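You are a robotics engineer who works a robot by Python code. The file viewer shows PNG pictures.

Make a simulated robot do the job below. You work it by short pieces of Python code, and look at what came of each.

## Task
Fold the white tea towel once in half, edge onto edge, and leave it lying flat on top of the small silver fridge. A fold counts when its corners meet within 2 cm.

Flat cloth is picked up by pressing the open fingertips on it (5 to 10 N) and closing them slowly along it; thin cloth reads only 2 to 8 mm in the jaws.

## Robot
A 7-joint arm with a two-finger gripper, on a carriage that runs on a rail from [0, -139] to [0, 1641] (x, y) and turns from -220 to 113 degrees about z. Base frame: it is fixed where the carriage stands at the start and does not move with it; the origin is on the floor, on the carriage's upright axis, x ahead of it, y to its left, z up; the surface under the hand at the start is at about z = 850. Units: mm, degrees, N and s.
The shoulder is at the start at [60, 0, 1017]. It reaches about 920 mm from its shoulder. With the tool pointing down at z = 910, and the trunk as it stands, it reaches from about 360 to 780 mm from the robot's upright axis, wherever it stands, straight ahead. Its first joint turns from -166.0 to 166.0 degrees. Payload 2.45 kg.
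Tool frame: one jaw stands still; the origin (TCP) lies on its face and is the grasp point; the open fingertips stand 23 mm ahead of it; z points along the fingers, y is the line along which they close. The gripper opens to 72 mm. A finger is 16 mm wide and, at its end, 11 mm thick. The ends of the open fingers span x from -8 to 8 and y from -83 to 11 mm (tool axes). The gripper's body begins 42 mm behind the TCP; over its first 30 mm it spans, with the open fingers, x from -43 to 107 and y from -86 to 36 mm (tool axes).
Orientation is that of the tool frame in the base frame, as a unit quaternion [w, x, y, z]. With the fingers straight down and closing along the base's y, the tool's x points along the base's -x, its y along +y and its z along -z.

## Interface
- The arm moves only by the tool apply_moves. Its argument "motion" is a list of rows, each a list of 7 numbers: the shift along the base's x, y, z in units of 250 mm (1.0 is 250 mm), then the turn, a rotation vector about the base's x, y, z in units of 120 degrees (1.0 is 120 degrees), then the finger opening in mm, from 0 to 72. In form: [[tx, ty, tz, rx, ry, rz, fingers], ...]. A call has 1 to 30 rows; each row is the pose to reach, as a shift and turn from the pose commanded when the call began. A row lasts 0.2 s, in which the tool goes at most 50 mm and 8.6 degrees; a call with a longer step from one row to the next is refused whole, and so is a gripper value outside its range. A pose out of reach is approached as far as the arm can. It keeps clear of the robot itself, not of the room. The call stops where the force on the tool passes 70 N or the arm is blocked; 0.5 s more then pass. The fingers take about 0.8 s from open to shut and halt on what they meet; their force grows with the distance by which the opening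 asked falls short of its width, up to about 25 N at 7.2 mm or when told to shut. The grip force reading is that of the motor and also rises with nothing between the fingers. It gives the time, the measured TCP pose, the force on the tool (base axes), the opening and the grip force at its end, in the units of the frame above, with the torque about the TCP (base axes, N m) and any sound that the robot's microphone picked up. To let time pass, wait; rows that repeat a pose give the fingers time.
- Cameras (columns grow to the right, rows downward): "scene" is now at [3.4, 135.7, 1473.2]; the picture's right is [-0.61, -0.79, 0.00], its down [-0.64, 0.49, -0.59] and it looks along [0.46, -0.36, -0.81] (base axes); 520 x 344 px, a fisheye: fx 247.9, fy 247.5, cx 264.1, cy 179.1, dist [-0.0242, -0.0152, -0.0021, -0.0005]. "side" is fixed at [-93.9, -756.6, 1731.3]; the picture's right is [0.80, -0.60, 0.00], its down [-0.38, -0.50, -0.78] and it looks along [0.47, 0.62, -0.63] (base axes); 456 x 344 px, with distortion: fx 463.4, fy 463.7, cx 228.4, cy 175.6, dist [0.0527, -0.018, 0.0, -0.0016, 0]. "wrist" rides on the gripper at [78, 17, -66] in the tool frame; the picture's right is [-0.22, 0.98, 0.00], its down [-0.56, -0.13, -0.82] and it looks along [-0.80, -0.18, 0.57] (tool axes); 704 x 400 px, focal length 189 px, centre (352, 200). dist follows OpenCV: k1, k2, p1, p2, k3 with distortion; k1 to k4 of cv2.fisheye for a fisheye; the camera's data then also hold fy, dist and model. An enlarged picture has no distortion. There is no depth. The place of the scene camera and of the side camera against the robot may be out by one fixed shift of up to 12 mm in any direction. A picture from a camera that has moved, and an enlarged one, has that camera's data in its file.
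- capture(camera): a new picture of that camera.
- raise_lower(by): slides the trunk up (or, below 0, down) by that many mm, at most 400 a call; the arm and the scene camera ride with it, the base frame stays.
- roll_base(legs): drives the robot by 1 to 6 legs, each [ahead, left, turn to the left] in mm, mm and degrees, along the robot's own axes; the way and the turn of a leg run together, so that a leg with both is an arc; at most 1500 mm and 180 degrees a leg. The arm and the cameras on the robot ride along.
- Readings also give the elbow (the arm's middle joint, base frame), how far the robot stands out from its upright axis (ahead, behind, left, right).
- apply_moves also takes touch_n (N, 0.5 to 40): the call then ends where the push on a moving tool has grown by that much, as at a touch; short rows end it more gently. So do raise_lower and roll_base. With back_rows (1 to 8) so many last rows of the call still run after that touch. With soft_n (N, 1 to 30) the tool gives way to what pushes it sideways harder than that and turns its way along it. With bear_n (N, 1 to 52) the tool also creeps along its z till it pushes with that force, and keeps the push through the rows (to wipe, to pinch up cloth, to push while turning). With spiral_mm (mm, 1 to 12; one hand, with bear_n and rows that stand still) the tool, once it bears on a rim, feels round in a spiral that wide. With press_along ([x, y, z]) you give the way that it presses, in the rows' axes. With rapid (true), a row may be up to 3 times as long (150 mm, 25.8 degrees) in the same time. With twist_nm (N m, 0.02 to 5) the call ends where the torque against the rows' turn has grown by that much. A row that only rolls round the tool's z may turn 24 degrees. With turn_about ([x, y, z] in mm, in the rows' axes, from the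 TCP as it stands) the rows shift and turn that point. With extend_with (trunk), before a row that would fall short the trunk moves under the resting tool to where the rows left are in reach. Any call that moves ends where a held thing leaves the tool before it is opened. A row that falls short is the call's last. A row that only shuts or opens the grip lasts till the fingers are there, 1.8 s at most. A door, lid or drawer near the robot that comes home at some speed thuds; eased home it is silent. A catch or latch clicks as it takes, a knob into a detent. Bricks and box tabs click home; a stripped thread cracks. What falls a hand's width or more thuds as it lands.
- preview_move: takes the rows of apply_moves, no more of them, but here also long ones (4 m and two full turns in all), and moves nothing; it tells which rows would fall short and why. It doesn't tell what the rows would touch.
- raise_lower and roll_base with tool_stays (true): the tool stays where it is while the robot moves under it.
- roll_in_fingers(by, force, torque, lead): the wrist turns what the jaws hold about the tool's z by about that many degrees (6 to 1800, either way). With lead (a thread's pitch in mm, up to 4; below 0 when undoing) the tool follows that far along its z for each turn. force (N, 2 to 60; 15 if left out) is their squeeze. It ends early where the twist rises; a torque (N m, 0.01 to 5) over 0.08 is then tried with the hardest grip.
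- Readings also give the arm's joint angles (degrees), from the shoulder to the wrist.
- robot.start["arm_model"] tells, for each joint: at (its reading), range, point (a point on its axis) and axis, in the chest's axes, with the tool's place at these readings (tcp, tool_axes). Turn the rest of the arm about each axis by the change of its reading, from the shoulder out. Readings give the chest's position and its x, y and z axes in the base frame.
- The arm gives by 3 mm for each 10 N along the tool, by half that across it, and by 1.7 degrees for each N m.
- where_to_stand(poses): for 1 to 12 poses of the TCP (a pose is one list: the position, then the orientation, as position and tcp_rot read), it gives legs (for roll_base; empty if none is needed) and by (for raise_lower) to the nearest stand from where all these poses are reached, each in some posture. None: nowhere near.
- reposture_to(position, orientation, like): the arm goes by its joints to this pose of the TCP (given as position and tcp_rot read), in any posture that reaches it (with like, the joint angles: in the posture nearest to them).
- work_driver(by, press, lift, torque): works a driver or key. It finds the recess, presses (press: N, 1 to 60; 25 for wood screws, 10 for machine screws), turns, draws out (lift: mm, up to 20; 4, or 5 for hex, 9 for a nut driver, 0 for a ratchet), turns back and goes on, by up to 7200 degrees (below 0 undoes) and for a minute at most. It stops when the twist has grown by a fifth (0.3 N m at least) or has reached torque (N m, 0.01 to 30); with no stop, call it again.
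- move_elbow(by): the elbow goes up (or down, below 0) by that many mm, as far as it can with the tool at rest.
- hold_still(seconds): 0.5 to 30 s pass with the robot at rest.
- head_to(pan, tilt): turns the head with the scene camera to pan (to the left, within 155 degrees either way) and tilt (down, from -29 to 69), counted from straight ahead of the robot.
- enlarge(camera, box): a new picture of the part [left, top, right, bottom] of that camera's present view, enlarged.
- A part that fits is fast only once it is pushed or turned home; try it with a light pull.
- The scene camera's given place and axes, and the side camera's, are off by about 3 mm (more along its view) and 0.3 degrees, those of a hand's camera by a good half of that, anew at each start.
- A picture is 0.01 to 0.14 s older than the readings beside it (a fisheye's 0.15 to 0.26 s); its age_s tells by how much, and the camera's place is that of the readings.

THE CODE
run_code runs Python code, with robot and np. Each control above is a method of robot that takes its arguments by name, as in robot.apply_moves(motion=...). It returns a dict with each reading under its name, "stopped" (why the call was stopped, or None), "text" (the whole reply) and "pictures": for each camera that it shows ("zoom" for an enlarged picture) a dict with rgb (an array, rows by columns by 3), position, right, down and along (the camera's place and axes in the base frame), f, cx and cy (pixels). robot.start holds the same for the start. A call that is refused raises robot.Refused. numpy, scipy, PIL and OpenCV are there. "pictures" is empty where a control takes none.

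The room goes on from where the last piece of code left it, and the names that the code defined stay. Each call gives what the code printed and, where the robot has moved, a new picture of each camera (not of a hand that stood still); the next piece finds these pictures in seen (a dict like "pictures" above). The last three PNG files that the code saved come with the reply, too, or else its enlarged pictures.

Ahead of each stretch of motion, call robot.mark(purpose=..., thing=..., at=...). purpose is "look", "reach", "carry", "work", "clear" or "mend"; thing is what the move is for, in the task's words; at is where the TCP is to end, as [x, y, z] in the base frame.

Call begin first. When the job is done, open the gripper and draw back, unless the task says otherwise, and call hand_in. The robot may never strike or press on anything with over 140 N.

Request:
begin()

```text
The code runs in /workdir/runs/start0.
t: 0.0
position: [355.0, 180.5, 1045.3]
tcp_rot: [0.001, 0.0, 1.0, 0.0]
wrist_force: [-0.8, 0.4, -0.7]
wrist_torque: [-0.03, -0.03, 0.01]
grip_width: 72.1
grip_force: 0.0
joint angles: [-36.9, 5.9, -5.7, 126.5, -13.9, 55.5, 15.9]
elbow: [128.6, 45.3, 1418.5]
trunk travel left (down, up): [-500.0, 90.0]
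robot x, y, heading: [-2.1, 0.4, -0.2]
stands out: [413.0, 228.0, 1851.0, 349.0]
chest position: [-0.2, 0.7, 1016.5]
chest axes: [[1.0, 0.0, 0.0], [0.0, 1.0, 0.0], [0.0, 0.0, 1.0]]
head pan, tilt: [-37.7, 54.0]
at 0 s; pictures: scene, wrist, side
```

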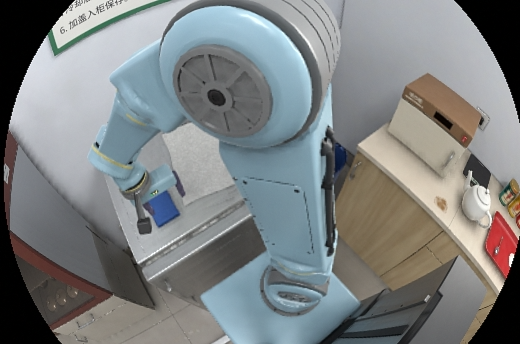

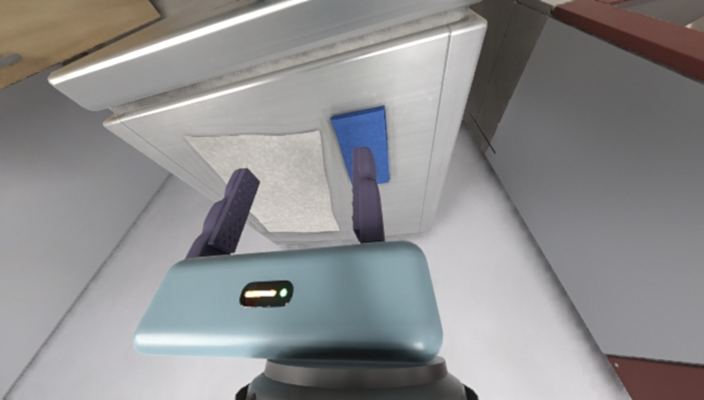

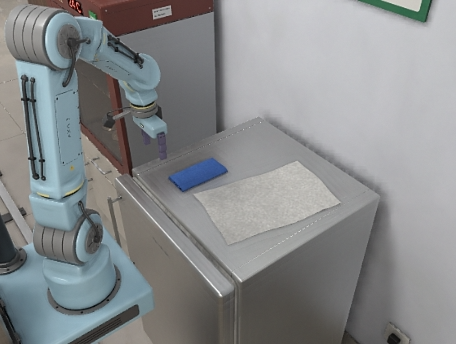

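```python
import numpy as np, cv2
from PIL import Image
print(robot.start.keys())
for k,v in robot.start['pictures'].items():
    print(k,{a:(b if a!='rgb' else b.shape) for a,b in v.items()})
print(robot.start['arm_model'])
z=robot.enlarge(camera='side',box=[155,135,355,265])
print(z['text'])
zs=z['pictures']['zoom']
print({a:(b if a!='rgb' else b.shape) for a,b in zs.items()})
Image.fromarray(zs['rgb']).save('side_zoom.png')
z=robot.enlarge(camera='wrist',box=[170,85,410,255])
zw=z['pictures']['zoom']
print({a:(b if a!='rgb' else b.shape) for a,b in zw.items()})
Image.fromarray(zw['rgb']).save('wrist_zoom.png')
z=robot.enlarge(camera='scene',box=[100,90,280,260])
zc=z['pictures']['zoom']
print({a:(b if a!='rgb' else b.shape) for a,b in zc.items()})
Image.fromarray(zc['rgb']).save('scene_zoom.png')
```

```text
dict_keys(['stopped', 'text', 't', 'position', 'tcp_rot', 'wrist_force', 'wrist_torque', 'grip_width', 'grip_force', 'joint angles', 'elbow', 'trunk travel left (down, up)', 'robot x, y, heading', 'stands out', 'chest position', 'chest axes', 'head pan, tilt', 'pictures', 'arm_model'])
scene {'position': array([   3.4,  135.7, 1473.2]), 'right': array([-0.6111, -0.7915,  0.    ]), 'down': array([-0.6407,  0.4947, -0.5872]), 'along': array([ 0.4648, -0.3588, -0.8095]), 'f': 247.9, 'cx': 264.1, 'cy': 179.1, 'fy': 247.5, 'dist': array([-0.0242, -0.0152, -0.0021, -0.0005]), 'model': 'fisheye', 'age_s': 0.221, 'rgb': (344, 520, 3)}
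wrist {'position': array([ 276.6,  200.1, 1108.6]), 'right': array([0.2185, 0.9759, 0.0014]), 'down': array([ 0.5602, -0.1266,  0.8186]), 'along': array([ 0.799 , -0.1781, -0.5743]), 'f': 188.7, 'cx': 352.0, 'cy': 200.0, 'age_s': 0.032, 'rgb': (400, 704, 3)}
side {'position': array([ -93.9, -756.6, 1731.3]), 'right': array([ 0.7982, -0.6024,  0.    ]), 'down': array([-0.3783, -0.5012, -0.7783]), 'along': array([ 0.4688,  0.6212, -0.6279]), 'f': 463.4, 'cx': 228.4, 'cy': 175.6, 'fy': 463.7, 'dist': array([ 0.0527, -0.018 ,  0.    , -0.0016,  0.    ]), 'model': 'radial', 'age_s': 0.051, 'rgb': (344, 456, 3)}
{'at': [-36.9, 5.95, -5.7, 126.51, -13.91, 55.5, 15.92], 'range': [[-164.0, 164.0], [-84.0, 118.0], [-147.0, 147.0], [2.0, 147.0], [-164.0, 164.0], [-164.0, 164.0], [-172.0, 172.0]], 'point': [[60.0, 0.0, -168.4], [60.0, 0.0, 0.0], [70.1, 7.6, 121.1], [126.2, 45.0, 399.7], [214.0, 97.7, 358.0], [353.9, 180.7, 209.3], [353.9, 180.8, 139.3]], 'axis': [[0.0, 0.0, -1.0], [-0.6004, 0.7997, 0.0], [0.0829, 0.0623, 0.9946], [-0.5185, 0.855, -0.0103], [0.6347, 0.3767, -0.6747], [-0.2376, 0.833, -0.4997], [-0.0001, 0.0005, -1.0]], 'slides': [False, False, False, False, False, False, False], 'tcp': [353.8, 180.8, 27.7], 'tool_axes': [[-1.0, -0.0001, 0.0001], [-0.0001, 1.0, 0.0005], [-0.0001, 0.0005, -1.0]]}
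2.29 times; it has an f, cx and cy of its own
{'position': array([ -93.9, -756.6, 1731.3]), 'right': array([ 0.7982, -0.6024,  0.    ]), 'down': array([-0.3783, -0.5012, -0.7783]), 'along': array([ 0.4688,  0.6212, -0.6279]), 'f': 1059.1, 'cx': 167.3, 'cy': 117.8, 'age_s': 0.051, 'rgb': (347, 456, 3)}
{'position': array([ 276.6,  200.1, 1108.6]), 'right': array([0.2185, 0.9759, 0.0014]), 'down': array([ 0.5602, -0.1266,  0.8186]), 'along': array([ 0.799 , -0.1781, -0.5743]), 'f': 444.0, 'cx': 497.9, 'cy': 270.6, 'age_s': 0.032, 'rgb': (400, 704, 3)}
{'position': array([   3.4,  135.7, 1473.2]), 'right': array([-0.6111, -0.7915,  0.    ]), 'down': array([-0.6407,  0.4947, -0.5872]), 'along': array([ 0.4648, -0.3588, -0.8095]), 'f': 566.4, 'cx': 481.6, 'cy': 273.3, 'age_s': 0.221, 'rgb': (520, 520, 3)}
at 0 s; pictures: side_zoom.png, wrist_zoom.png, scene_zoom.png
```

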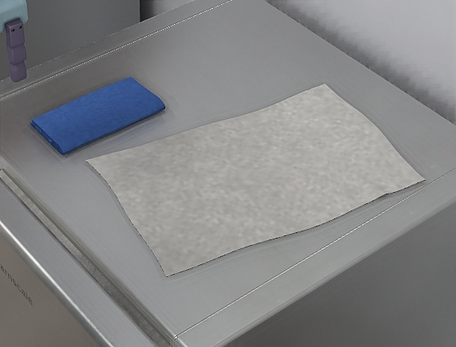

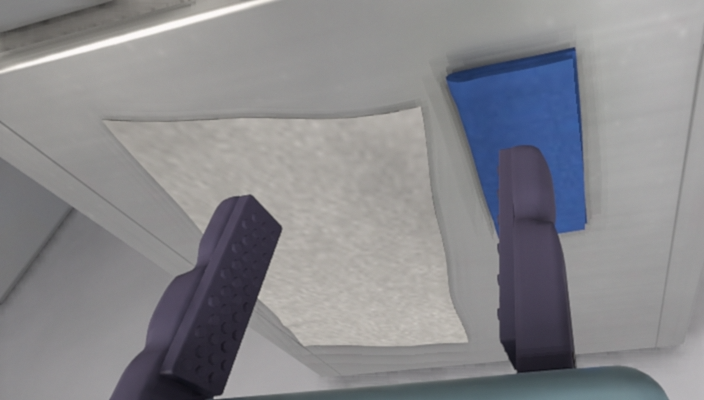

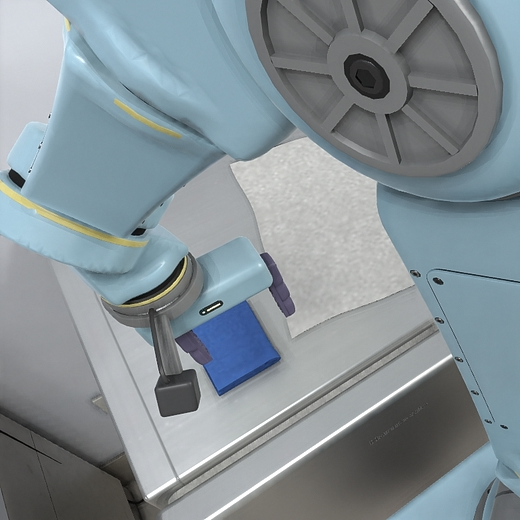

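```python
def ray(c,u,v):
    d=c['along']+c['right']*(u-c['cx'])/c['f']+c['down']*(v-c['cy'])/c.get('fy',c['f'])
    return np.array(c['position'],float), d/np.linalg.norm(d)
def onz(c,u,v,z):
    p,d=ray(c,u,v); return p+d*(z-p[2])/d[2]
def tri(obs):
    A=np.zeros((3,3));b=np.zeros(3)
    rs=[ray(*o) for o in obs]
    for p,d in rs:
        M=np.eye(3)-np.outer(d,d);A+=M;b+=M@p
    x=np.linalg.solve(A,b)
    return x,[round(np.linalg.norm(np.cross(x-p,d)),1) for p,d in rs]
def proj(c,X):
    r=np.array(X,float)-c['position']
    zz=r@c['along']
    return np.array([c['cx']+c['f']*(r@c['right'])/zz, c['cy']+c.get('fy',c['f'])*(r@c['down'])/zz])
np.set_printoptions(precision=1,suppress=True)
S={'nl':(85,161),'nr':(166,276),'fr':(426,180),'fl':(325,84)}
W={'nl':(421,106),'nr':(103,120),'fr':(303,346),'fl':(468,342)}
C={'nl':(291,337),'fl':(230,165)}
for k in S:
    obs=[(zs,*S[k]),(zw,*W[k])]
    print(k,tri(obs), onz(zs,*S[k],850), onz(zw,*W[k],850))
    if k in C:
        print('   ',tri(obs+[(zc,*C[k])]), onz(zc,*C[k],850), tri([(zw,*W[k]),(zc,*C[k])]))
for p in [(30,123),(65,154),(165,106),(131,77)]: print('blue',onz(zs,*p,860))
for p in [(446,76),(576,48),(586,228)]: print('blue w',onz(zw,*p,860))
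c=robot.start['pictures']['side']
for p in [(132,168),(260,117),(381,197),(242,281)]: print('top',onz(c,*p,850))
```

```text
nl (array([434.9, 112. , 849. ]), [np.float64(4.6), np.float64(4.6)]) [428.9 108.6 850. ] [439.6 111.7 850. ]
    (array([433.5, 111. , 848.6]), [np.float64(3.3), np.float64(6.0), np.float64(3.1)]) [429.3 109.5 850. ] (array([443.8, 108.2, 835.9]), [np.float64(4.0), np.float64(4.0)])
nr (array([ 399.4, -105.2,  847. ]), [np.float64(3.9), np.float64(3.9)]) [ 393.2 -108.7  850. ] [ 402.3 -103.9  850. ]
fr (array([ 748.9, -172.8,  848.8]), [np.float64(1.7), np.float64(1.7)]) [ 745.5 -174.9  850. ] [ 750.1 -172.5  850. ]
fl (array([785.2,  45.7, 849.4]), [np.float64(1.6), np.float64(1.6)]) [782.5  43.5 850. ] [787.3  45.8 850. ]
    (array([782.2,  45. , 848.1]), [np.float64(1.7), np.float64(4.4), np.float64(5.7)]) [771.   44.7 850. ] (array([764.8,  48.9, 858.5]), [np.float64(4.2), np.float64(4.2)])
blue [407.4 204.5 860. ]
blue [410.3 125.  860. ]
blue [569.2 127.2 860. ]
blue [570.6 206.9 860. ]
blue w [417.2 137.1 860. ]
blue w [417.1 214.5 860. ]
blue w [577.  210.6 860. ]
top [348.7 324.7 850. ]
top [856.5 314.3 850. ]
top [ 854.3 -226.   850. ]
top [ 350.9 -220.5  850. ]
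at 0 s; pictures: none, as the robot has not moved
```

```python
def topview(c,z=851,xr=(330,870),yr=(-240,240),s=2.0):
    # image: right = -y, up = +x
    H=int((xr[1]-xr[0])*s);Wd=int((yr[1]-yr[0])*s)
    X=xr[1]-(np.arange(H)+.5)/s; Y=yr[1]-(np.arange(Wd)+.5)/s
    XX,YY=np.meshgrid(X,Y,indexing='ij')
    R=np.stack([XX,YY,np.full_like(XX,z)],-1)-c['position']
    zz=R@c['along']
    u=c['cx']+c['f']*(R@c['right'])/zz; v=c['cy']+c.get('fy',c['f'])*(R@c['down'])/zz
    u[zz<=0]=-1
    return cv2.remap(np.ascontiguousarray(c['rgb']),u.astype('f4'),v.astype('f4'),cv2.INTER_CUBIC)
def grid(im,xr=(330,870),yr=(-240,240),s=2.0,st=50):
    im=im.copy()
    for x in range(int(np.ceil(xr[0]/st))*st,xr[1],st):
        r=int((xr[1]-x)*s); cv2.line(im,(0,r),(12,r),(255,0,0),1); cv2.putText(im,str(x),(14,r+4),0,0.4,(255,0,0),1)
        for y in range(int(np.ceil(yr[0]/st))*st,yr[1],st):
            cv2.drawMarker(im,(int((yr[1]-y)*s),r),(255,0,0),0,5,1)
    for y in range(int(np.ceil(yr[0]/st))*st,yr[1],st):
        cc=int((yr[1]-y)*s); cv2.putText(im,str(y),(cc-12,14),0,0.4,(255,0,0),1)
    return im
def mosaic(cam,boxes,**kw):
    out=None
    for b in boxes:
        c=robot.enlarge(camera=cam,box=b)['pictures']['zoom']
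        t=topview(c,**kw)
        m=topview({**c,'rgb':np.full_like(c['rgb'],255)},**kw)[...,0]==255
        m=cv2.erode(m.astype('u1'),np.ones((5,5),'u1'))>0
        if out is None: out=t
        else: out[m]=t[m]
    return out
SB=[[155,135,385,290],[180,165,270,233],[200,195,290,263],[260,150,350,218],[265,180,355,248]]
t1=mosaic('side',SB)
t2=topview(zw)
Image.fromarray(grid(t1)).save('top_side.png')
Image.fromarray(grid(t2)).save('top_wrist.png')
z=robot.enlarge(camera='side',box=[180,185,265,250]);Image.fromarray(z['pictures']['zoom']['rgb']).resize((912,694),Image.BICUBIC).save('z1.png')
```

```text
at 0 s; pictures: top_side.png, top_wrist.png, z1.png
```

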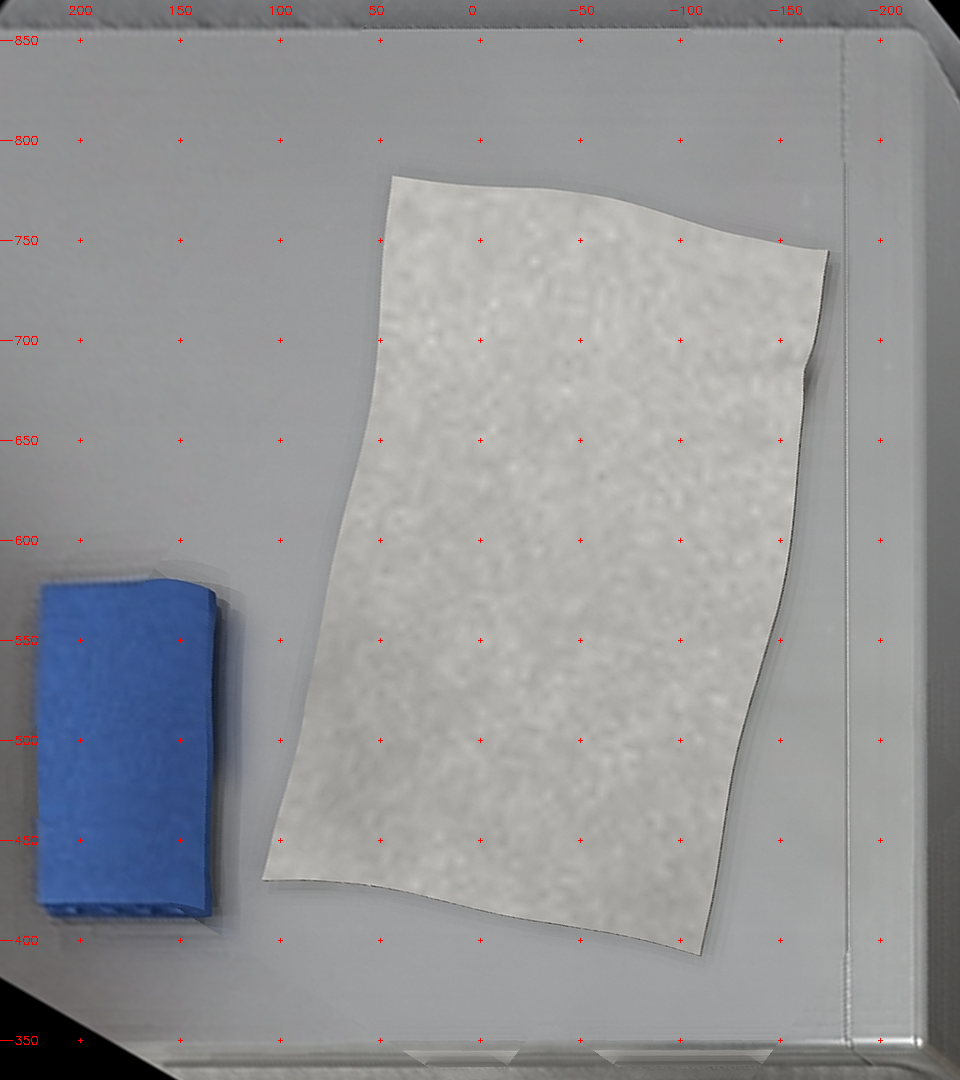

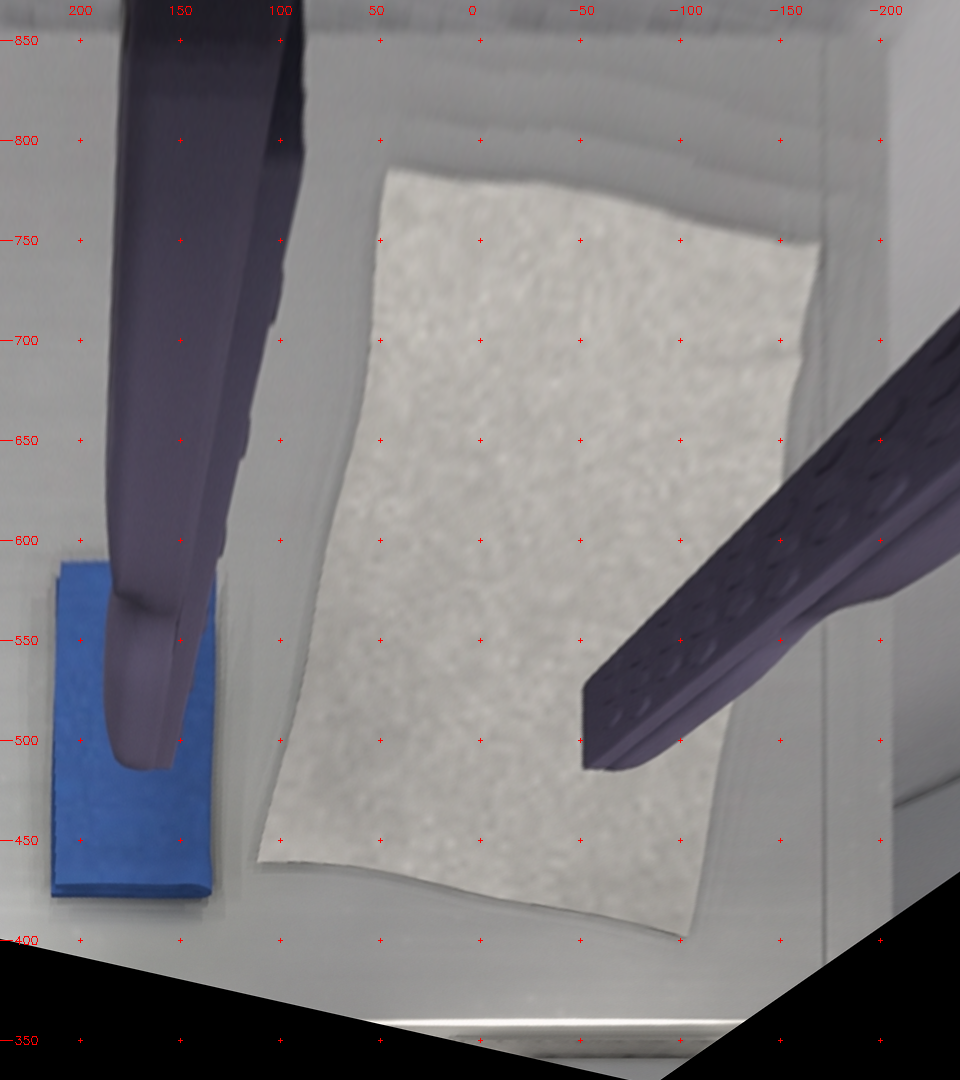

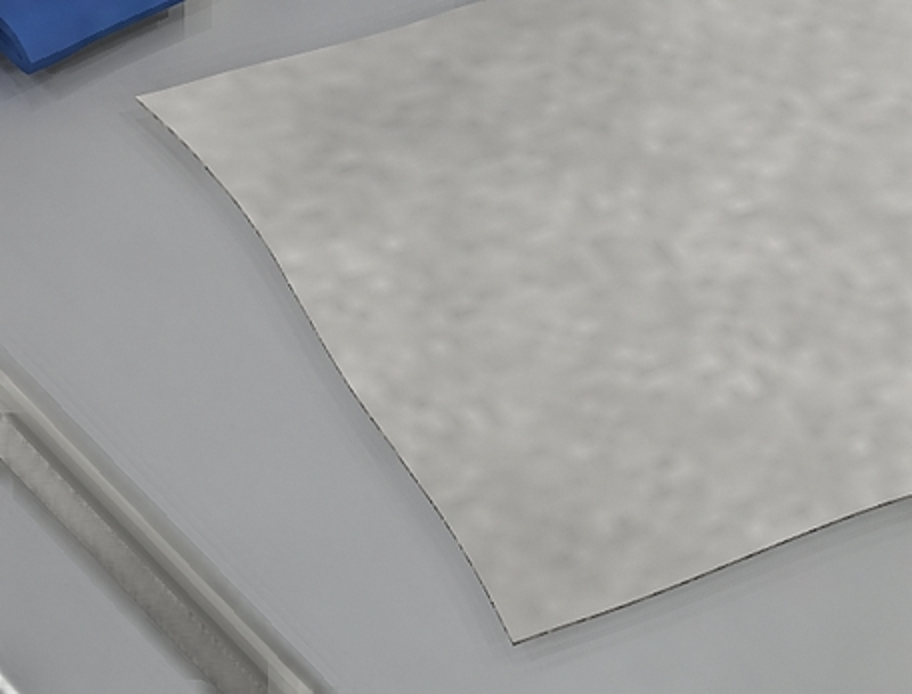

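```python
import time,os
print(os.cpu_count())
z=robot.enlarge(camera='side',box=[285,170,350,220]);Image.fromarray(z['pictures']['zoom']['rgb']).resize((912,694),Image.BICUBIC).save('z1.png')
from scipy.spatial.transform import Rotation as Rot
def Rq(q): return Rot.from_quat([q[1],q[2],q[3],q[0]])
def qR(R): q=R.as_quat(); return [float(q[3]),float(q[0]),float(q[1]),float(q[2])]
R0=Rq([0,0,1,0])
P0=np.array(robot.start['position'])
def row(p,R,g,p0,Rs):
    return [*((np.array(p)-p0)/250),*((R*Rs.inv()).as_rotvec(degrees=True)/120),g]
ang=-10.4
U=np.array([np.cos(np.radians(ang)),np.sin(np.radians(ang)),0]);V=np.array([-U[1],U[0],0]);Z=np.array([0,0,1.])
def ori(yaw,tilt): return Rot.from_rotvec(V*tilt,degrees=True)*Rot.from_euler('z',ang+yaw,degrees=True)*R0
for name,p,yaw,tilt in [('near',(430,0,873),0,0),('near',(430,0,873),0,-30),('near',(430,0,873),90,0),('near',(430,0,873),-90,0),
   ('far',(760,-60,873),0,0),('far',(760,-60,873),0,20),('far',(760,-60,873),0,40),('far',(760,-60,873),90,0),('far',(760,-60,873),-90,0),
   ('near',(420,0,873),0,-45),('near',(420,0,873),0,-60),('near',(420,0,873),90,-45),('near',(420,0,873),-90,-45),('near',(420,0,873),90,-60),('near',(420,0,873),-90,-60)]:
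    r=robot.preview_move(motion=[row(p,ori(yaw,tilt),72,P0,R0)])
    print(name,yaw,tilt,r['text'])
```

```text
2
near 0 0 every row is in reach
near 0 -30 would fall short: row 1 (row 1: joint 4 at its end (1 is at the shoulder); short by 61.0 mm and 7.0 degrees; the last pose is in reach with the trunk moved by -100.0 mm; with extend_with the robot looks for a place from which the rows are in reach)
near 90 0 every row is in reach
near -90 0 every row is in reach
far 0 0 every row is in reach
far 0 20 would fall short: row 1 (row 1: the arm is stretched; short by 30.0 mm and 1.0 degrees; no clear posture reaches the last pose from here; it does with the tool turned by [-5.0, -30.0, 0.0] degrees about the base axes; with extend_with the robot looks for a place from which the rows are in reach)
far 0 40 would fall short: row 1 (row 1: joint 6 at its end (1 is at the shoulder); short by 81.0 mm and 7.0 degrees; no clear posture reaches the last pose from here; with extend_with the robot looks for a place from which the rows are in reach)
far 90 0 every row is in reach
far -90 0 every row is in reach
near 0 -45 would fall short: row 1 (row 1: joint 4 at its end (1 is at the shoulder); short by 121.0 mm and 21.0 degrees; the last pose is in reach with the trunk moved by -200.0 mm; with extend_with the robot looks for a place from which the rows are in reach)
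near 0 -60 would fall short: row 1 (row 1: joint 4 at its end (1 is at the shoulder); short by 146.0 mm and 34.0 degrees; the last pose is in reach with the trunk moved by -300.0 mm; with extend_with the robot looks for a place from which the rows are in reach)
near 90 -45 would fall short: row 1 (row 1: joint 4 at its end (1 is at the shoulder); short by 105.0 mm and 37.0 degrees; the last pose is in reach with the trunk moved by -200.0 mm; with extend_with the robot looks for a place from which the rows are in reach)
near -90 -45 would fall short: row 1 (row 1: joint 4 at its end (1 is at the shoulder); short by 140.0 mm and 59.0 degrees; the last pose is in reach with the trunk moved by -200.0 mm; with extend_with the robot looks for a place from which the rows are in reach)
near 90 -60 would fall short: row 1 (row 1: joint 4 at its end (1 is at the shoulder); short by 122.0 mm and 45.0 degrees; the last pose is in reach with the trunk moved by -300.0 mm; with extend_with the robot looks for a place from which the rows are in reach)
near -90 -60 would fall short: row 1 (row 1: joint 4 at its end (1 is at the shoulder); short by 164.0 mm and 71.0 degrees; the last pose is in reach with the trunk moved by -300.0 mm; with extend_with the robot looks for a place from which the rows are in reach)
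at 0 s; pictures: scene, wrist, side, z1.png
```

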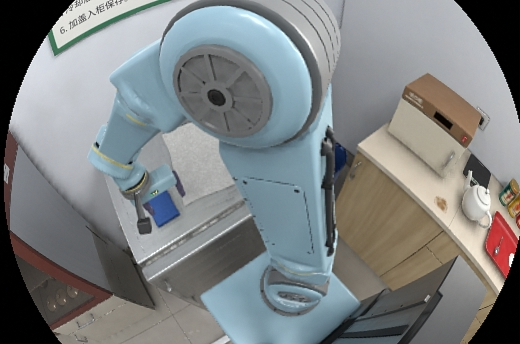

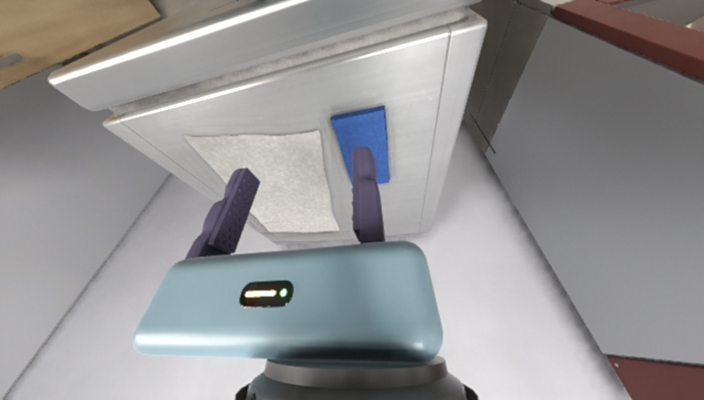

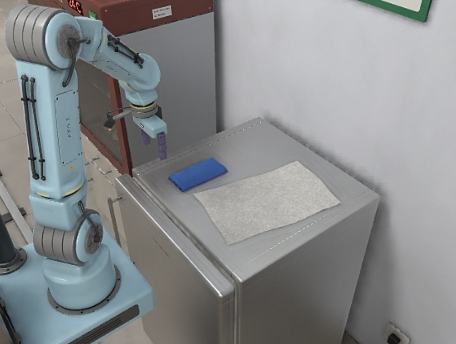

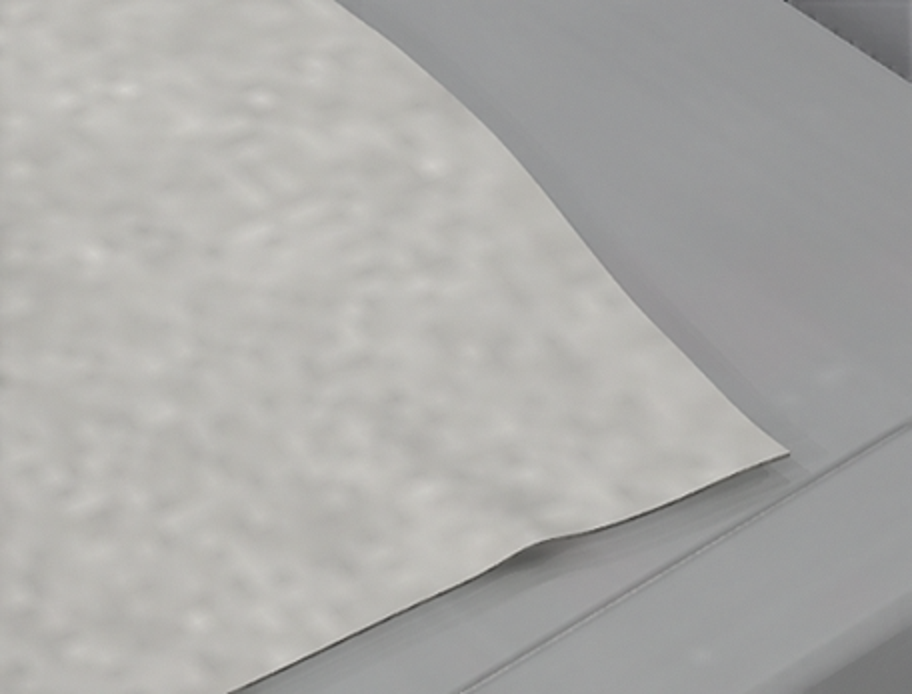

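```python
src='''
import numpy as np, scipy.sparse as sp, cv2
from scipy.spatial import cKDTree
from scipy.spatial.transform import Rotation as Rot
class Cloth:
    def __init__(s,Leg=0.015,nx=25,ny=15,L=0.356,W=0.222,ksh=10.,mu=0.5,muc=0.5,seed=0):
        s.nx,s.ny=nx,ny; hx=L/(nx-1);hy=W/(ny-1); s.h=max(hx,hy)
        I,J=np.meshgrid(np.arange(nx),np.arange(ny),indexing='ij')
        s.x=np.stack([I*hx,J*hy-W/2,0*I],-1).reshape(-1,3).astype(float); s.x0=s.x.copy()
        s.x[:,2]+=np.random.default_rng(seed).random(nx*ny)*2e-4
        n=nx*ny; s.n=n; id=np.arange(n).reshape(nx,ny); s.id=id
        rho=.2; s.m=rho*hx*hy; B=rho*9.81*Leg**3
        w=np.ones((nx,ny));w[[0,-1]]*=.5;w[:,[0,-1]]*=.5; s.w=w.reshape(-1,1)
        s.dt=4e-4*s.h/0.016
        e=[(id[:-1],id[1:],60.),(id[:,:-1],id[:,1:],60.),(id[:-1,:-1],id[1:,1:],ksh),(id[1:,:-1],id[:-1,1:],ksh)]
        a=np.concatenate([q[0].ravel() for q in e]);b=np.concatenate([q[1].ravel() for q in e]);s.k=np.concatenate([np.full(q[0].size,q[2]) for q in e])
        m=len(a); s.D=sp.csr_matrix((np.r_[np.ones(m),-np.ones(m)],(np.r_[np.arange(m),np.arange(m)],np.r_[b,a])),(m,n)); s.DT=s.D.T.tocsr()
        s.l0=np.linalg.norm(s.D@s.x0,axis=1)
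        d1=lambda k,h: sp.diags([-1.,1.],[0,1],(k-1,k))/h
        d2=lambda k,h: sp.diags([1.,-2.,1.],[0,1,2],(k-2,k))/h/h
        A=sp.vstack([sp.kron(d2(nx,hx),sp.eye(ny)),sp.kron(sp.eye(nx),d2(ny,hy)),sp.kron(d1(nx,hx),d1(ny,hy))*1.0])
        s.K=(A.T@A*B*hx*hy).tocsr()
        s.T=np.concatenate([np.stack([id[:-1,:-1],id[1:,:-1],id[1:,1:]],-1).reshape(-1,3),np.stack([id[:-1,:-1],id[1:,1:],id[:-1,1:]],-1).reshape(-1,3)])
        s.c0=s.x0[s.T].mean(1); s.v=np.zeros((n,3)); s.mu=mu;s.muc=muc; s.i=0; s.snaps=[]
    def step(s,idx=None,pos=None,ext=None):
        x,v,dt=s.x,s.v,s.dt
        d=s.D@x; l=np.sqrt((d*d).sum(1)); u=d/l[:,None]; dv=((s.D@v)*u).sum(1)
        f=-(s.DT@(u*(s.k*(l-s.l0)+0.006*dv)[:,None]))-s.K@(x+0.004*v*min(1,1e-5/ (abs(s.K).max()*1e-6+1e-9)) if False else x)
        f[:,2]-=s.m*9.81*s.w[:,0]
        f-=s.m*6*v
        if ext is not None: f+=ext
        if s.i%12==0:
            c=x[s.T].mean(1); M=cKDTree(x).sparse_distance_matrix(cKDTree(c),s.h*0.9,output_type='ndarray')
            pi,pt=M['i'],M['j']; ok=np.linalg.norm(s.x0[pi]-s.c0[pt],axis=1)>s.h*1.6; s.pi,s.pt=pi[ok],s.T[pt[ok]]
            if len(s.pi):
                a=x[s.pt[:,0]];e1=x[s.pt[:,1]]-a;e2=x[s.pt[:,2]]-a;r=x[s.pi]-a
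                N=np.cross(e1,e2);n2=(N*N).sum(1)+1e-14
                b1=(np.cross(r,e2)*N).sum(1)/n2;b2=(np.cross(e1,r)*N).sum(1)/n2;b0=1-b1-b2
                dd=(r*N).sum(1)/np.sqrt(n2)
                ok=(np.minimum(np.minimum(b0,b1),b2)>-.1)&(abs(dd)<.009)
                s.pi,s.pt=s.pi[ok],s.pt[ok]; s.N=(N/np.sqrt(n2)[:,None]*np.sign(dd)[:,None])[ok]
                k=len(s.pi); bb=np.stack([b0,b1,b2],1)[ok]
                s.C=sp.csr_matrix((np.c_[np.ones(k),-bb].ravel(),np.c_[s.pi,s.pt].ravel(),np.arange(k+1)*4),(k,s.n)); s.CT=s.C.T
        if len(s.pi):
            dd=((s.C@x)*s.N).sum(1); rv=s.C@v; vn=(rv*s.N).sum(1); vt=rv-vn[:,None]*s.N
            fn=np.maximum(0,20*(.003-dd)-0.01*vn)*(dd<.003)
            ft=-vt*np.minimum(0.015,s.muc*fn/(np.sqrt((vt*vt).sum(1))+1e-9))[:,None]
            f+=s.CT@(fn[:,None]*s.N+ft)
        v+=dt*f/s.m
        pen=np.maximum(0,-(x[:,2]+dt*v[:,2]))/dt
        v[:,2]+=pen; sp_=np.hypot(v[:,0],v[:,1])+1e-12
        v[:,:2]*=np.maximum(0,1-s.mu*pen/sp_)[:,None]
        if idx is not None: v[idx]=(pos-x[idx])/dt
        x+=dt*v; s.i+=1
    def corners(s):
        c=s.x[[s.id[0,0],s.id[0,-1]]]-s.x[[s.id[-1,0],s.id[-1,-1]]]
        return np.round(c*1000)
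    def snap(s): s.snaps.append(s.x.copy())
    def pinch(s,fixed,cdir,op,T=.5):
        # fixed: xy of fixed jaw face, cdir: unit xy direction from fixed to moving jaw
        fixed=np.r_[fixed,0];c=np.r_[cdir,0];t=np.array([-c[1],c[0],0])
        r=s.x-fixed;a=r@c;b=r@t; inw=abs(b)<max(.0085,s.h*.55)
        A=inw&(a<=0.002)&(a>-max(.011,s.h*.9));Bm=inw&(a>=op-.002)&(a<op+max(.011,s.h*.9));mid=inw&(a>0.002)&(a<op-.002)
        idx=np.where(A|Bm|mid)[0];p0=s.x[idx].copy();aa=a[idx];n=int(T/s.dt)
        for i in range(n):
            q=(i+1)/n; w=op+(0.004-op)*q; hh=np.sqrt(max(0,op*op-w*w))/2
            an=np.where(aa<0,aa,np.where(aa>op,aa-op+w,aa*w/op)); z=np.clip(1-abs(aa/op*2-1),0,1)*hh
            p=p0+(an-aa)[:,None]*c;p[:,2]=z
            s.step(idx,p)
        s.held=np.where(mid)[0]; s.tip=fixed+c*.002; s.loc=s.x[s.held]-s.tip; s.R=Rot.identity()
    def carry(s,fn,T,nsnap=0):
        n=int(T/s.dt)
        for i in range(n):
            p,M=fn((i+1)/n); s.step(s.held,p+s.loc@M.T)
            if nsnap and (i+1)%(n//nsnap)==0: s.snap()
    def free(s,T):
        for i in range(int(T/s.dt)): s.step()
def Ry(d):
    c,s=np.cos(np.radians(d)),np.sin(np.radians(d)); return np.array([[c,0,s],[0,1,0],[-s,0,c]])
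def draw(x,T,Wd=230,Hd=170,az=25,el=35):
    az,el=np.radians(az),np.radians(el)
    r=np.array([np.cos(az),np.sin(az),0]);f=np.array([-np.sin(az)*np.cos(el),np.cos(az)*np.cos(el),-np.sin(el)]);dn=np.cross(f,r)
    q=x-np.array([.24,0,.04]);uv=np.stack([q@r*560+Wd/2,q@dn*560+Hd/2],1);im=np.full((Hd,Wd,3),60,'u1')
    N=np.cross(x[T[:,1]]-x[T[:,0]],x[T[:,2]]-x[T[:,0]]);N/=np.linalg.norm(N,axis=1)[:,None]+1e-12
    for t in np.argsort(-(q[T].mean(1)@f*0.3-q[T].mean(1)[:,2]*1.0)):
        sh=.45+.55*abs(N[t]@np.array([.3,-.4,.86]));col=np.array([250,250,250]) if N[t]@f<0 else np.array([250,180,110])
        cv2.fillConvexPoly(im,np.round(uv[T[t]]*8).astype('i4'),tuple(float(c) for c in col*sh),8,3)
    return im
def trial(mode='perp',op=.036,Leg=.015,tilt=60,H=.14,over=0,T=2.5,**kw):
    c=Cloth(Leg=Leg,**kw)
    if mode=='perp': c.pinch([.0095,op/2],[0,-1],op); xe=.356-.0095
    else: c.pinch([.006+op,0],[-1,0],op); xe=.356-.006-op
    c.snap(); p0=c.tip.copy(); p1=np.array([xe+over,0,.012])
    def fn(q):
        q=q*q*(3-2*q)*.5+q*.5
        p=p0+(p1-p0)*(1-np.cos(np.pi*q))/2; p[2]+=H*np.sin(np.pi*q)
        return p,Ry(tilt*q)
    c.carry(fn,T,4); c.carry(lambda q:fn(1),.2); c.free(.8); c.snap()
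    return c
'''
open('mycloth.py','w').write(src)
import importlib,sys
sys.path.insert(0,'.')
import mycloth; importlib.reload(mycloth)
t=time.time()
rows=[]
for mode in ['perp','par']:
    c=mycloth.trial(mode=mode)
    print(mode,c.corners().tolist(),time.time()-t)
    rows.append(np.hstack([mycloth.draw(x,c.T) for x in c.snaps]))
Image.fromarray(np.vstack(rows)).save('sim.png')
```

```text
perp [[-58.0, 4.0, 6.0], [-60.0, 4.0, 6.0]] 7.076181411743164
par [[-59.0, 0.0, 6.0], [-59.0, -0.0, 6.0]] 14.710390567779541
at 0 s; pictures: sim.png
```

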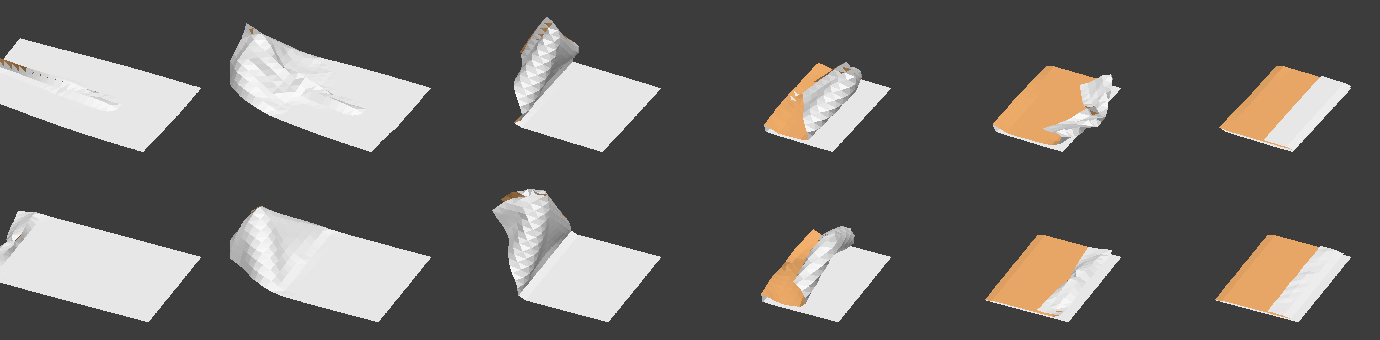

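```python
def batch(cfgs,fn=None,name='sim.png'):
    fn=fn or mycloth.trial
    rows=[];t=time.time()
    for k in cfgs:
        c=fn(**k)
        print(k,c.corners().tolist(),round(time.time()-t))
        im=np.hstack([mycloth.draw(x,c.T) for x in c.snaps]); cv2.putText(im,str(k),(5,12),0,.4,(255,255,0),1)
        rows.append(im)
    Image.fromarray(np.vstack(rows)).save(name)
batch([dict(mode='perp',tilt=100),dict(mode='par',tilt=80,op=.02),dict(mode='perp',tilt=60,Leg=.025),dict(mode='par',tilt=60,Leg=.025),dict(mode='perp',tilt=0,Leg=.025),dict(mode='par',tilt=0,Leg=.025),dict(mode='par',tilt=60,Leg=.015,H=.175,op=.025)])
```

```text
{'mode': 'perp', 'tilt': 100} [[-56.0, 17.0, 15.0], [-86.0, -26.0, 9.0]] 6
{'mode': 'par', 'tilt': 80, 'op': 0.02} [[-30.0, -0.0, 6.0], [-30.0, -0.0, 6.0]] 13
{'mode': 'perp', 'tilt': 60, 'Leg': 0.025} [[-28.0, 4.0, 6.0], [-31.0, 4.0, 6.0]] 20
{'mode': 'par', 'tilt': 60, 'Leg': 0.025} [[-0.0, -0.0, 3.0], [-0.0, -0.0, 3.0]] 26
{'mode': 'perp', 'tilt': 0, 'Leg': 0.025} [[-32.0, -6.0, 6.0], [-16.0, -7.0, 7.0]] 33
{'mode': 'par', 'tilt': 0, 'Leg': 0.025} [[29.0, -0.0, -0.0], [29.0, -0.0, 0.0]] 40
{'mode': 'par', 'tilt': 60, 'Leg': 0.015, 'H': 0.175, 'op': 0.025} [[-29.0, 0.0, 6.0], [-29.0, -0.0, 6.0]] 48
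at 0 s; pictures: sim.png
```

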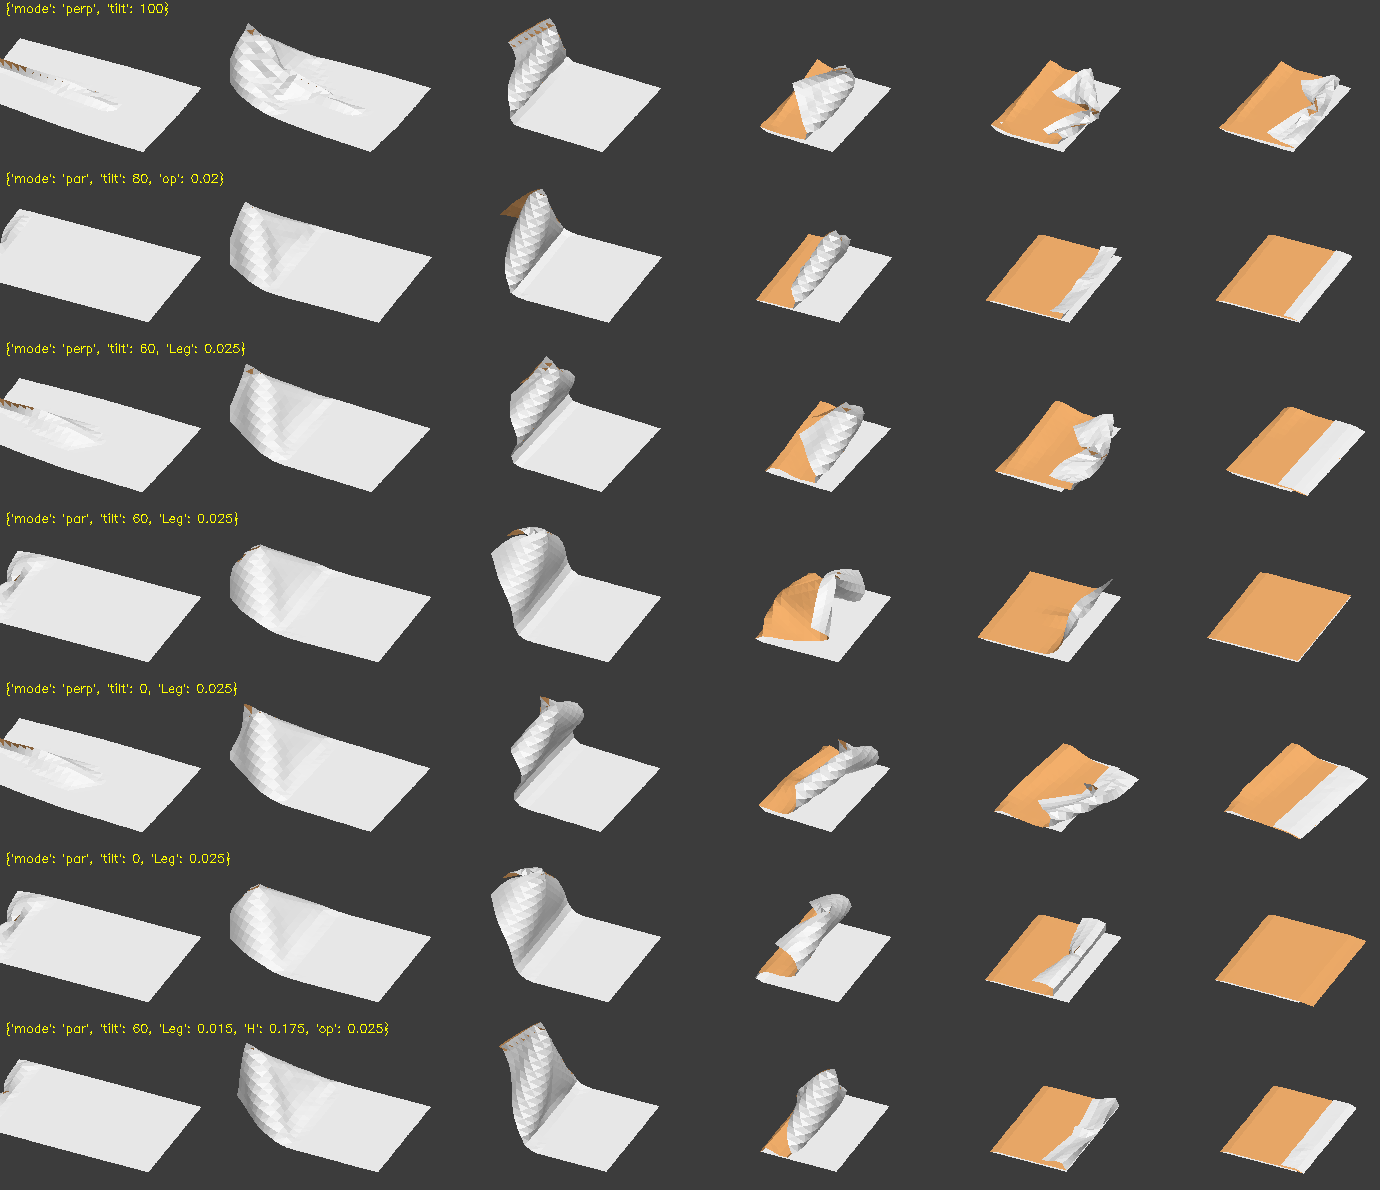

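```python
src2=open('mycloth.py').read()
# angle-based bending along the threads (keeps its spring at sharp folds)
src2=src2.replace("s.K=(A.T@A*B*hx*hy).tocsr()","""A=sp.kron(d1(nx,hx),d1(ny,hy)); s.K=(A.T@A*B*hx*hy*.5).tocsr()
        ia=np.r_[id[:-2].ravel(),id[:,:-2].ravel()];ib=np.r_[id[1:-1].ravel(),id[:,1:-1].ravel()];ic=np.r_[id[2:].ravel(),id[:,2:].ravel()]
        mk=lambda p,q: sp.csr_matrix((np.r_[np.ones(len(p)),-np.ones(len(p))],(np.r_[np.arange(len(p)),np.arange(len(p))],np.r_[q,p])),(len(p),n))
        s.E1=mk(ia,ib);s.E2=mk(ib,ic);s.E1T=s.E1.T.tocsr();s.E2T=s.E2.T.tocsr();s.B=B""")
a=src2.index("        f=-(s.DT@");b=src2.index("        f[:,2]-=")
src2=src2[:a]+"""        f=-(s.DT@(u*(s.k*(l-s.l0)+0.006*np.minimum(1,s.k/20)*dv)[:,None]))-s.K@x
        e1=s.E1@x;e2=s.E2@x;l1=np.sqrt((e1*e1).sum(1))[:,None];l2=np.sqrt((e2*e2).sum(1))[:,None];e1/=l1;e2/=l2
        cs=np.clip((e1*e2).sum(1),-.999,.999999)[:,None];g=s.B*np.arccos(cs)/np.sqrt(1-cs*cs)
        f+=s.E1T@(g*(e2-cs*e1)/l1)+s.E2T@(g*(e1-cs*e2)/l2)
"""+src2[b:]
open('mycloth2.py','w').write(src2)
import mycloth2; importlib.reload(mycloth2)
batch([dict(mode='par',tilt=55,op=.036,Leg=.012,ksh=.2),dict(mode='par',tilt=55,op=.036,Leg=.012,ksh=10),dict(mode='par',tilt=55,op=.036,Leg=.018,ksh=.2),dict(mode='par',tilt=55,op=.036,Leg=.018,ksh=.2,H=.08),dict(mode='par',tilt=55,op=.036,Leg=.012,ksh=.2,H=.06),dict(mode='perp',tilt=55,op=.036,Leg=.012,ksh=.2),dict(mode='perp',tilt=55,op=.036,Leg=.018,ksh=.2)],fn=mycloth2.trial)
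```

```text
{'mode': 'par', 'tilt': 55, 'op': 0.036, 'Leg': 0.012, 'ksh': 0.2} [[-101.0, 139.0, 6.0], [-112.0, -100.0, 7.0]] 15
{'mode': 'par', 'tilt': 55, 'op': 0.036, 'Leg': 0.012, 'ksh': 10} [[-72.0, 0.0, 6.0], [-73.0, 0.0, 6.0]] 30
{'mode': 'par', 'tilt': 55, 'op': 0.036, 'Leg': 0.018, 'ksh': 0.2} [[30.0, 1.0, 0.0], [31.0, -0.0, 0.0]] 44
{'mode': 'par', 'tilt': 55, 'op': 0.036, 'Leg': 0.018, 'ksh': 0.2, 'H': 0.08} [[-3.0, -3.0, 0.0], [-81.0, -82.0, 6.0]] 58
{'mode': 'par', 'tilt': 55, 'op': 0.036, 'Leg': 0.012, 'ksh': 0.2, 'H': 0.06} [[-112.0, 51.0, 6.0], [-128.0, -54.0, 6.0]] 72
{'mode': 'perp', 'tilt': 55, 'op': 0.036, 'Leg': 0.012, 'ksh': 0.2} [[-75.0, 100.0, 6.0], [-81.0, -101.0, 6.0]] 85
{'mode': 'perp', 'tilt': 55, 'op': 0.036, 'Leg': 0.018, 'ksh': 0.2} [[50.0, 3.0, 0.0], [45.0, 3.0, -0.0]] 98
at 0 s; pictures: sim.png
```

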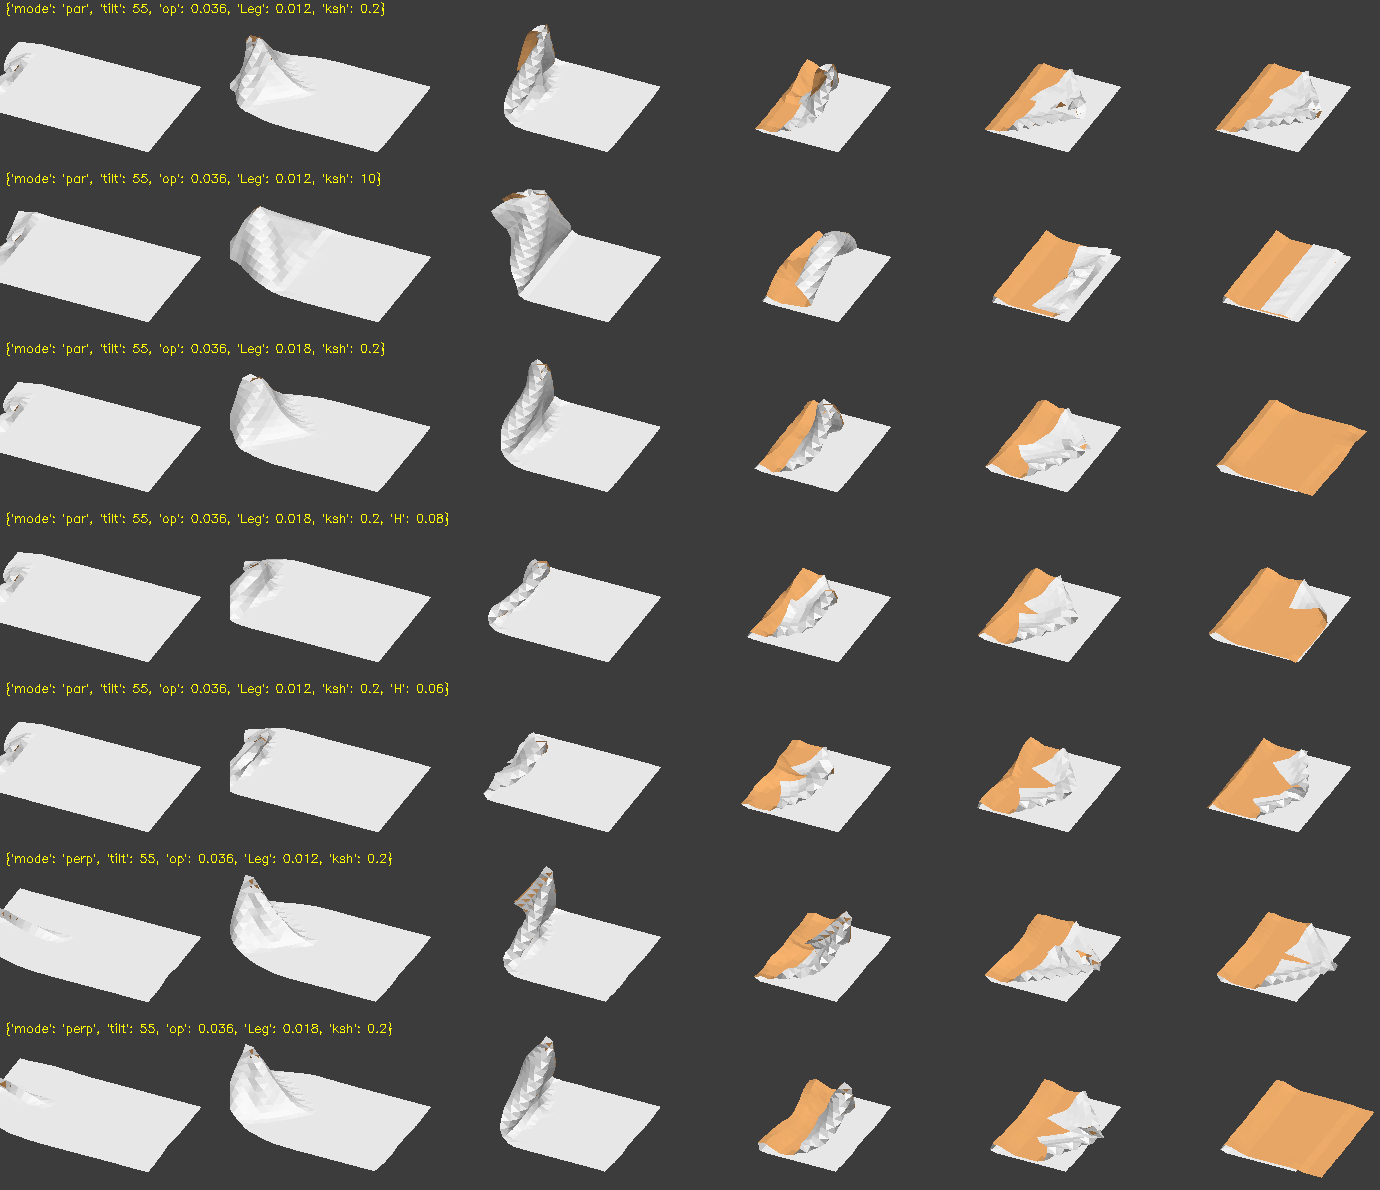

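```python
batch([dict(mode='par',tilt=t_,op=o_,Leg=.015,ksh=1.,H=h_) for t_,o_,h_ in [(0,.036,.14),(45,.036,.14),(80,.036,.14),(0,.022,.16),(45,.022,.16),(45,.036,.17)]],fn=mycloth2.trial)
for dz in [0,100,150,200]:
    for name,tip,tilt in [('far',(735,-55,850),0),('near',(462,-5,860),-15),('near',(462,-5,860),-30),('near',(462,-5,860),-45),('near',(462,-5,860),-55)]:
        R=ori(90,tilt); p=np.array(tip)-R.apply([0,0,23])+[0,0,dz]
        r=robot.preview_move(motion=[row(p,R,40,P0,R0)])
        print(dz,name,tilt,r['text'][:130])
```

```text
{'mode': 'par', 'tilt': 0, 'op': 0.036, 'Leg': 0.015, 'ksh': 1.0, 'H': 0.14} [[-83.0, 0.0, 6.0], [-79.0, 0.0, 6.0]] 10
{'mode': 'par', 'tilt': 45, 'op': 0.036, 'Leg': 0.015, 'ksh': 1.0, 'H': 0.14} [[-50.0, -0.0, 6.0], [-51.0, -0.0, 6.0]] 20
{'mode': 'par', 'tilt': 80, 'op': 0.036, 'Leg': 0.015, 'ksh': 1.0, 'H': 0.14} [[-52.0, 0.0, 6.0], [-52.0, 0.0, 6.0]] 32
{'mode': 'par', 'tilt': 0, 'op': 0.022, 'Leg': 0.015, 'ksh': 1.0, 'H': 0.16} [[-53.0, -0.0, 6.0], [-53.0, -0.0, 6.0]] 44
{'mode': 'par', 'tilt': 45, 'op': 0.022, 'Leg': 0.015, 'ksh': 1.0, 'H': 0.16} [[34.0, -3.0, -0.0], [38.0, -3.0, 0.0]] 55
{'mode': 'par', 'tilt': 45, 'op': 0.036, 'Leg': 0.015, 'ksh': 1.0, 'H': 0.17} [[-57.0, -0.0, 6.0], [-58.0, -0.0, 6.0]] 68
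0 far 0 every row is in reach
0 near -15 every row is in reach
0 near -30 every row is in reach
0 near -45 would fall short: row 1 (row 1: joint 4 at its end (1 is at the shoulder); short by 85.0 mm and 28.0 degrees; the last pose is in 
0 near -55 would fall short: row 1 (row 1: joint 4 at its end (1 is at the shoulder); short by 108.0 mm and 38.0 degrees; the last pose is in
100 far 0 every row is in reach
100 near -15 every row is in reach
100 near -30 every row is in reach
100 near -45 would fall short: row 1 (row 1: joint 4 at its end (1 is at the shoulder); short by 32.0 mm and 14.0 degrees; the last pose is in 
100 near -55 would fall short: row 1 (row 1: joint 4 at its end (1 is at the shoulder); short by 65.0 mm and 29.0 degrees; the last pose is in 
150 far 0 every row is in reach
150 near -15 every row is in reach
150 near -30 every row is in reach
150 near -45 every row is in reach
150 near -55 would fall short: row 1 (row 1: joint 4 at its end (1 is at the shoulder); short by 42.0 mm and 20.0 degrees; the last pose is in 
200 far 0 every row is in reach
200 near -15 every row is in reach
200 near -30 every row is in reach
200 near -45 every row is in reach
200 near -55 would fall short: row 1 (row 1: joint 4 at its end (1 is at the shoulder); short by 11.0 mm and 5.0 degrees; the last pose is in r
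at 0 s; pictures: scene, wrist, side, sim.png
```

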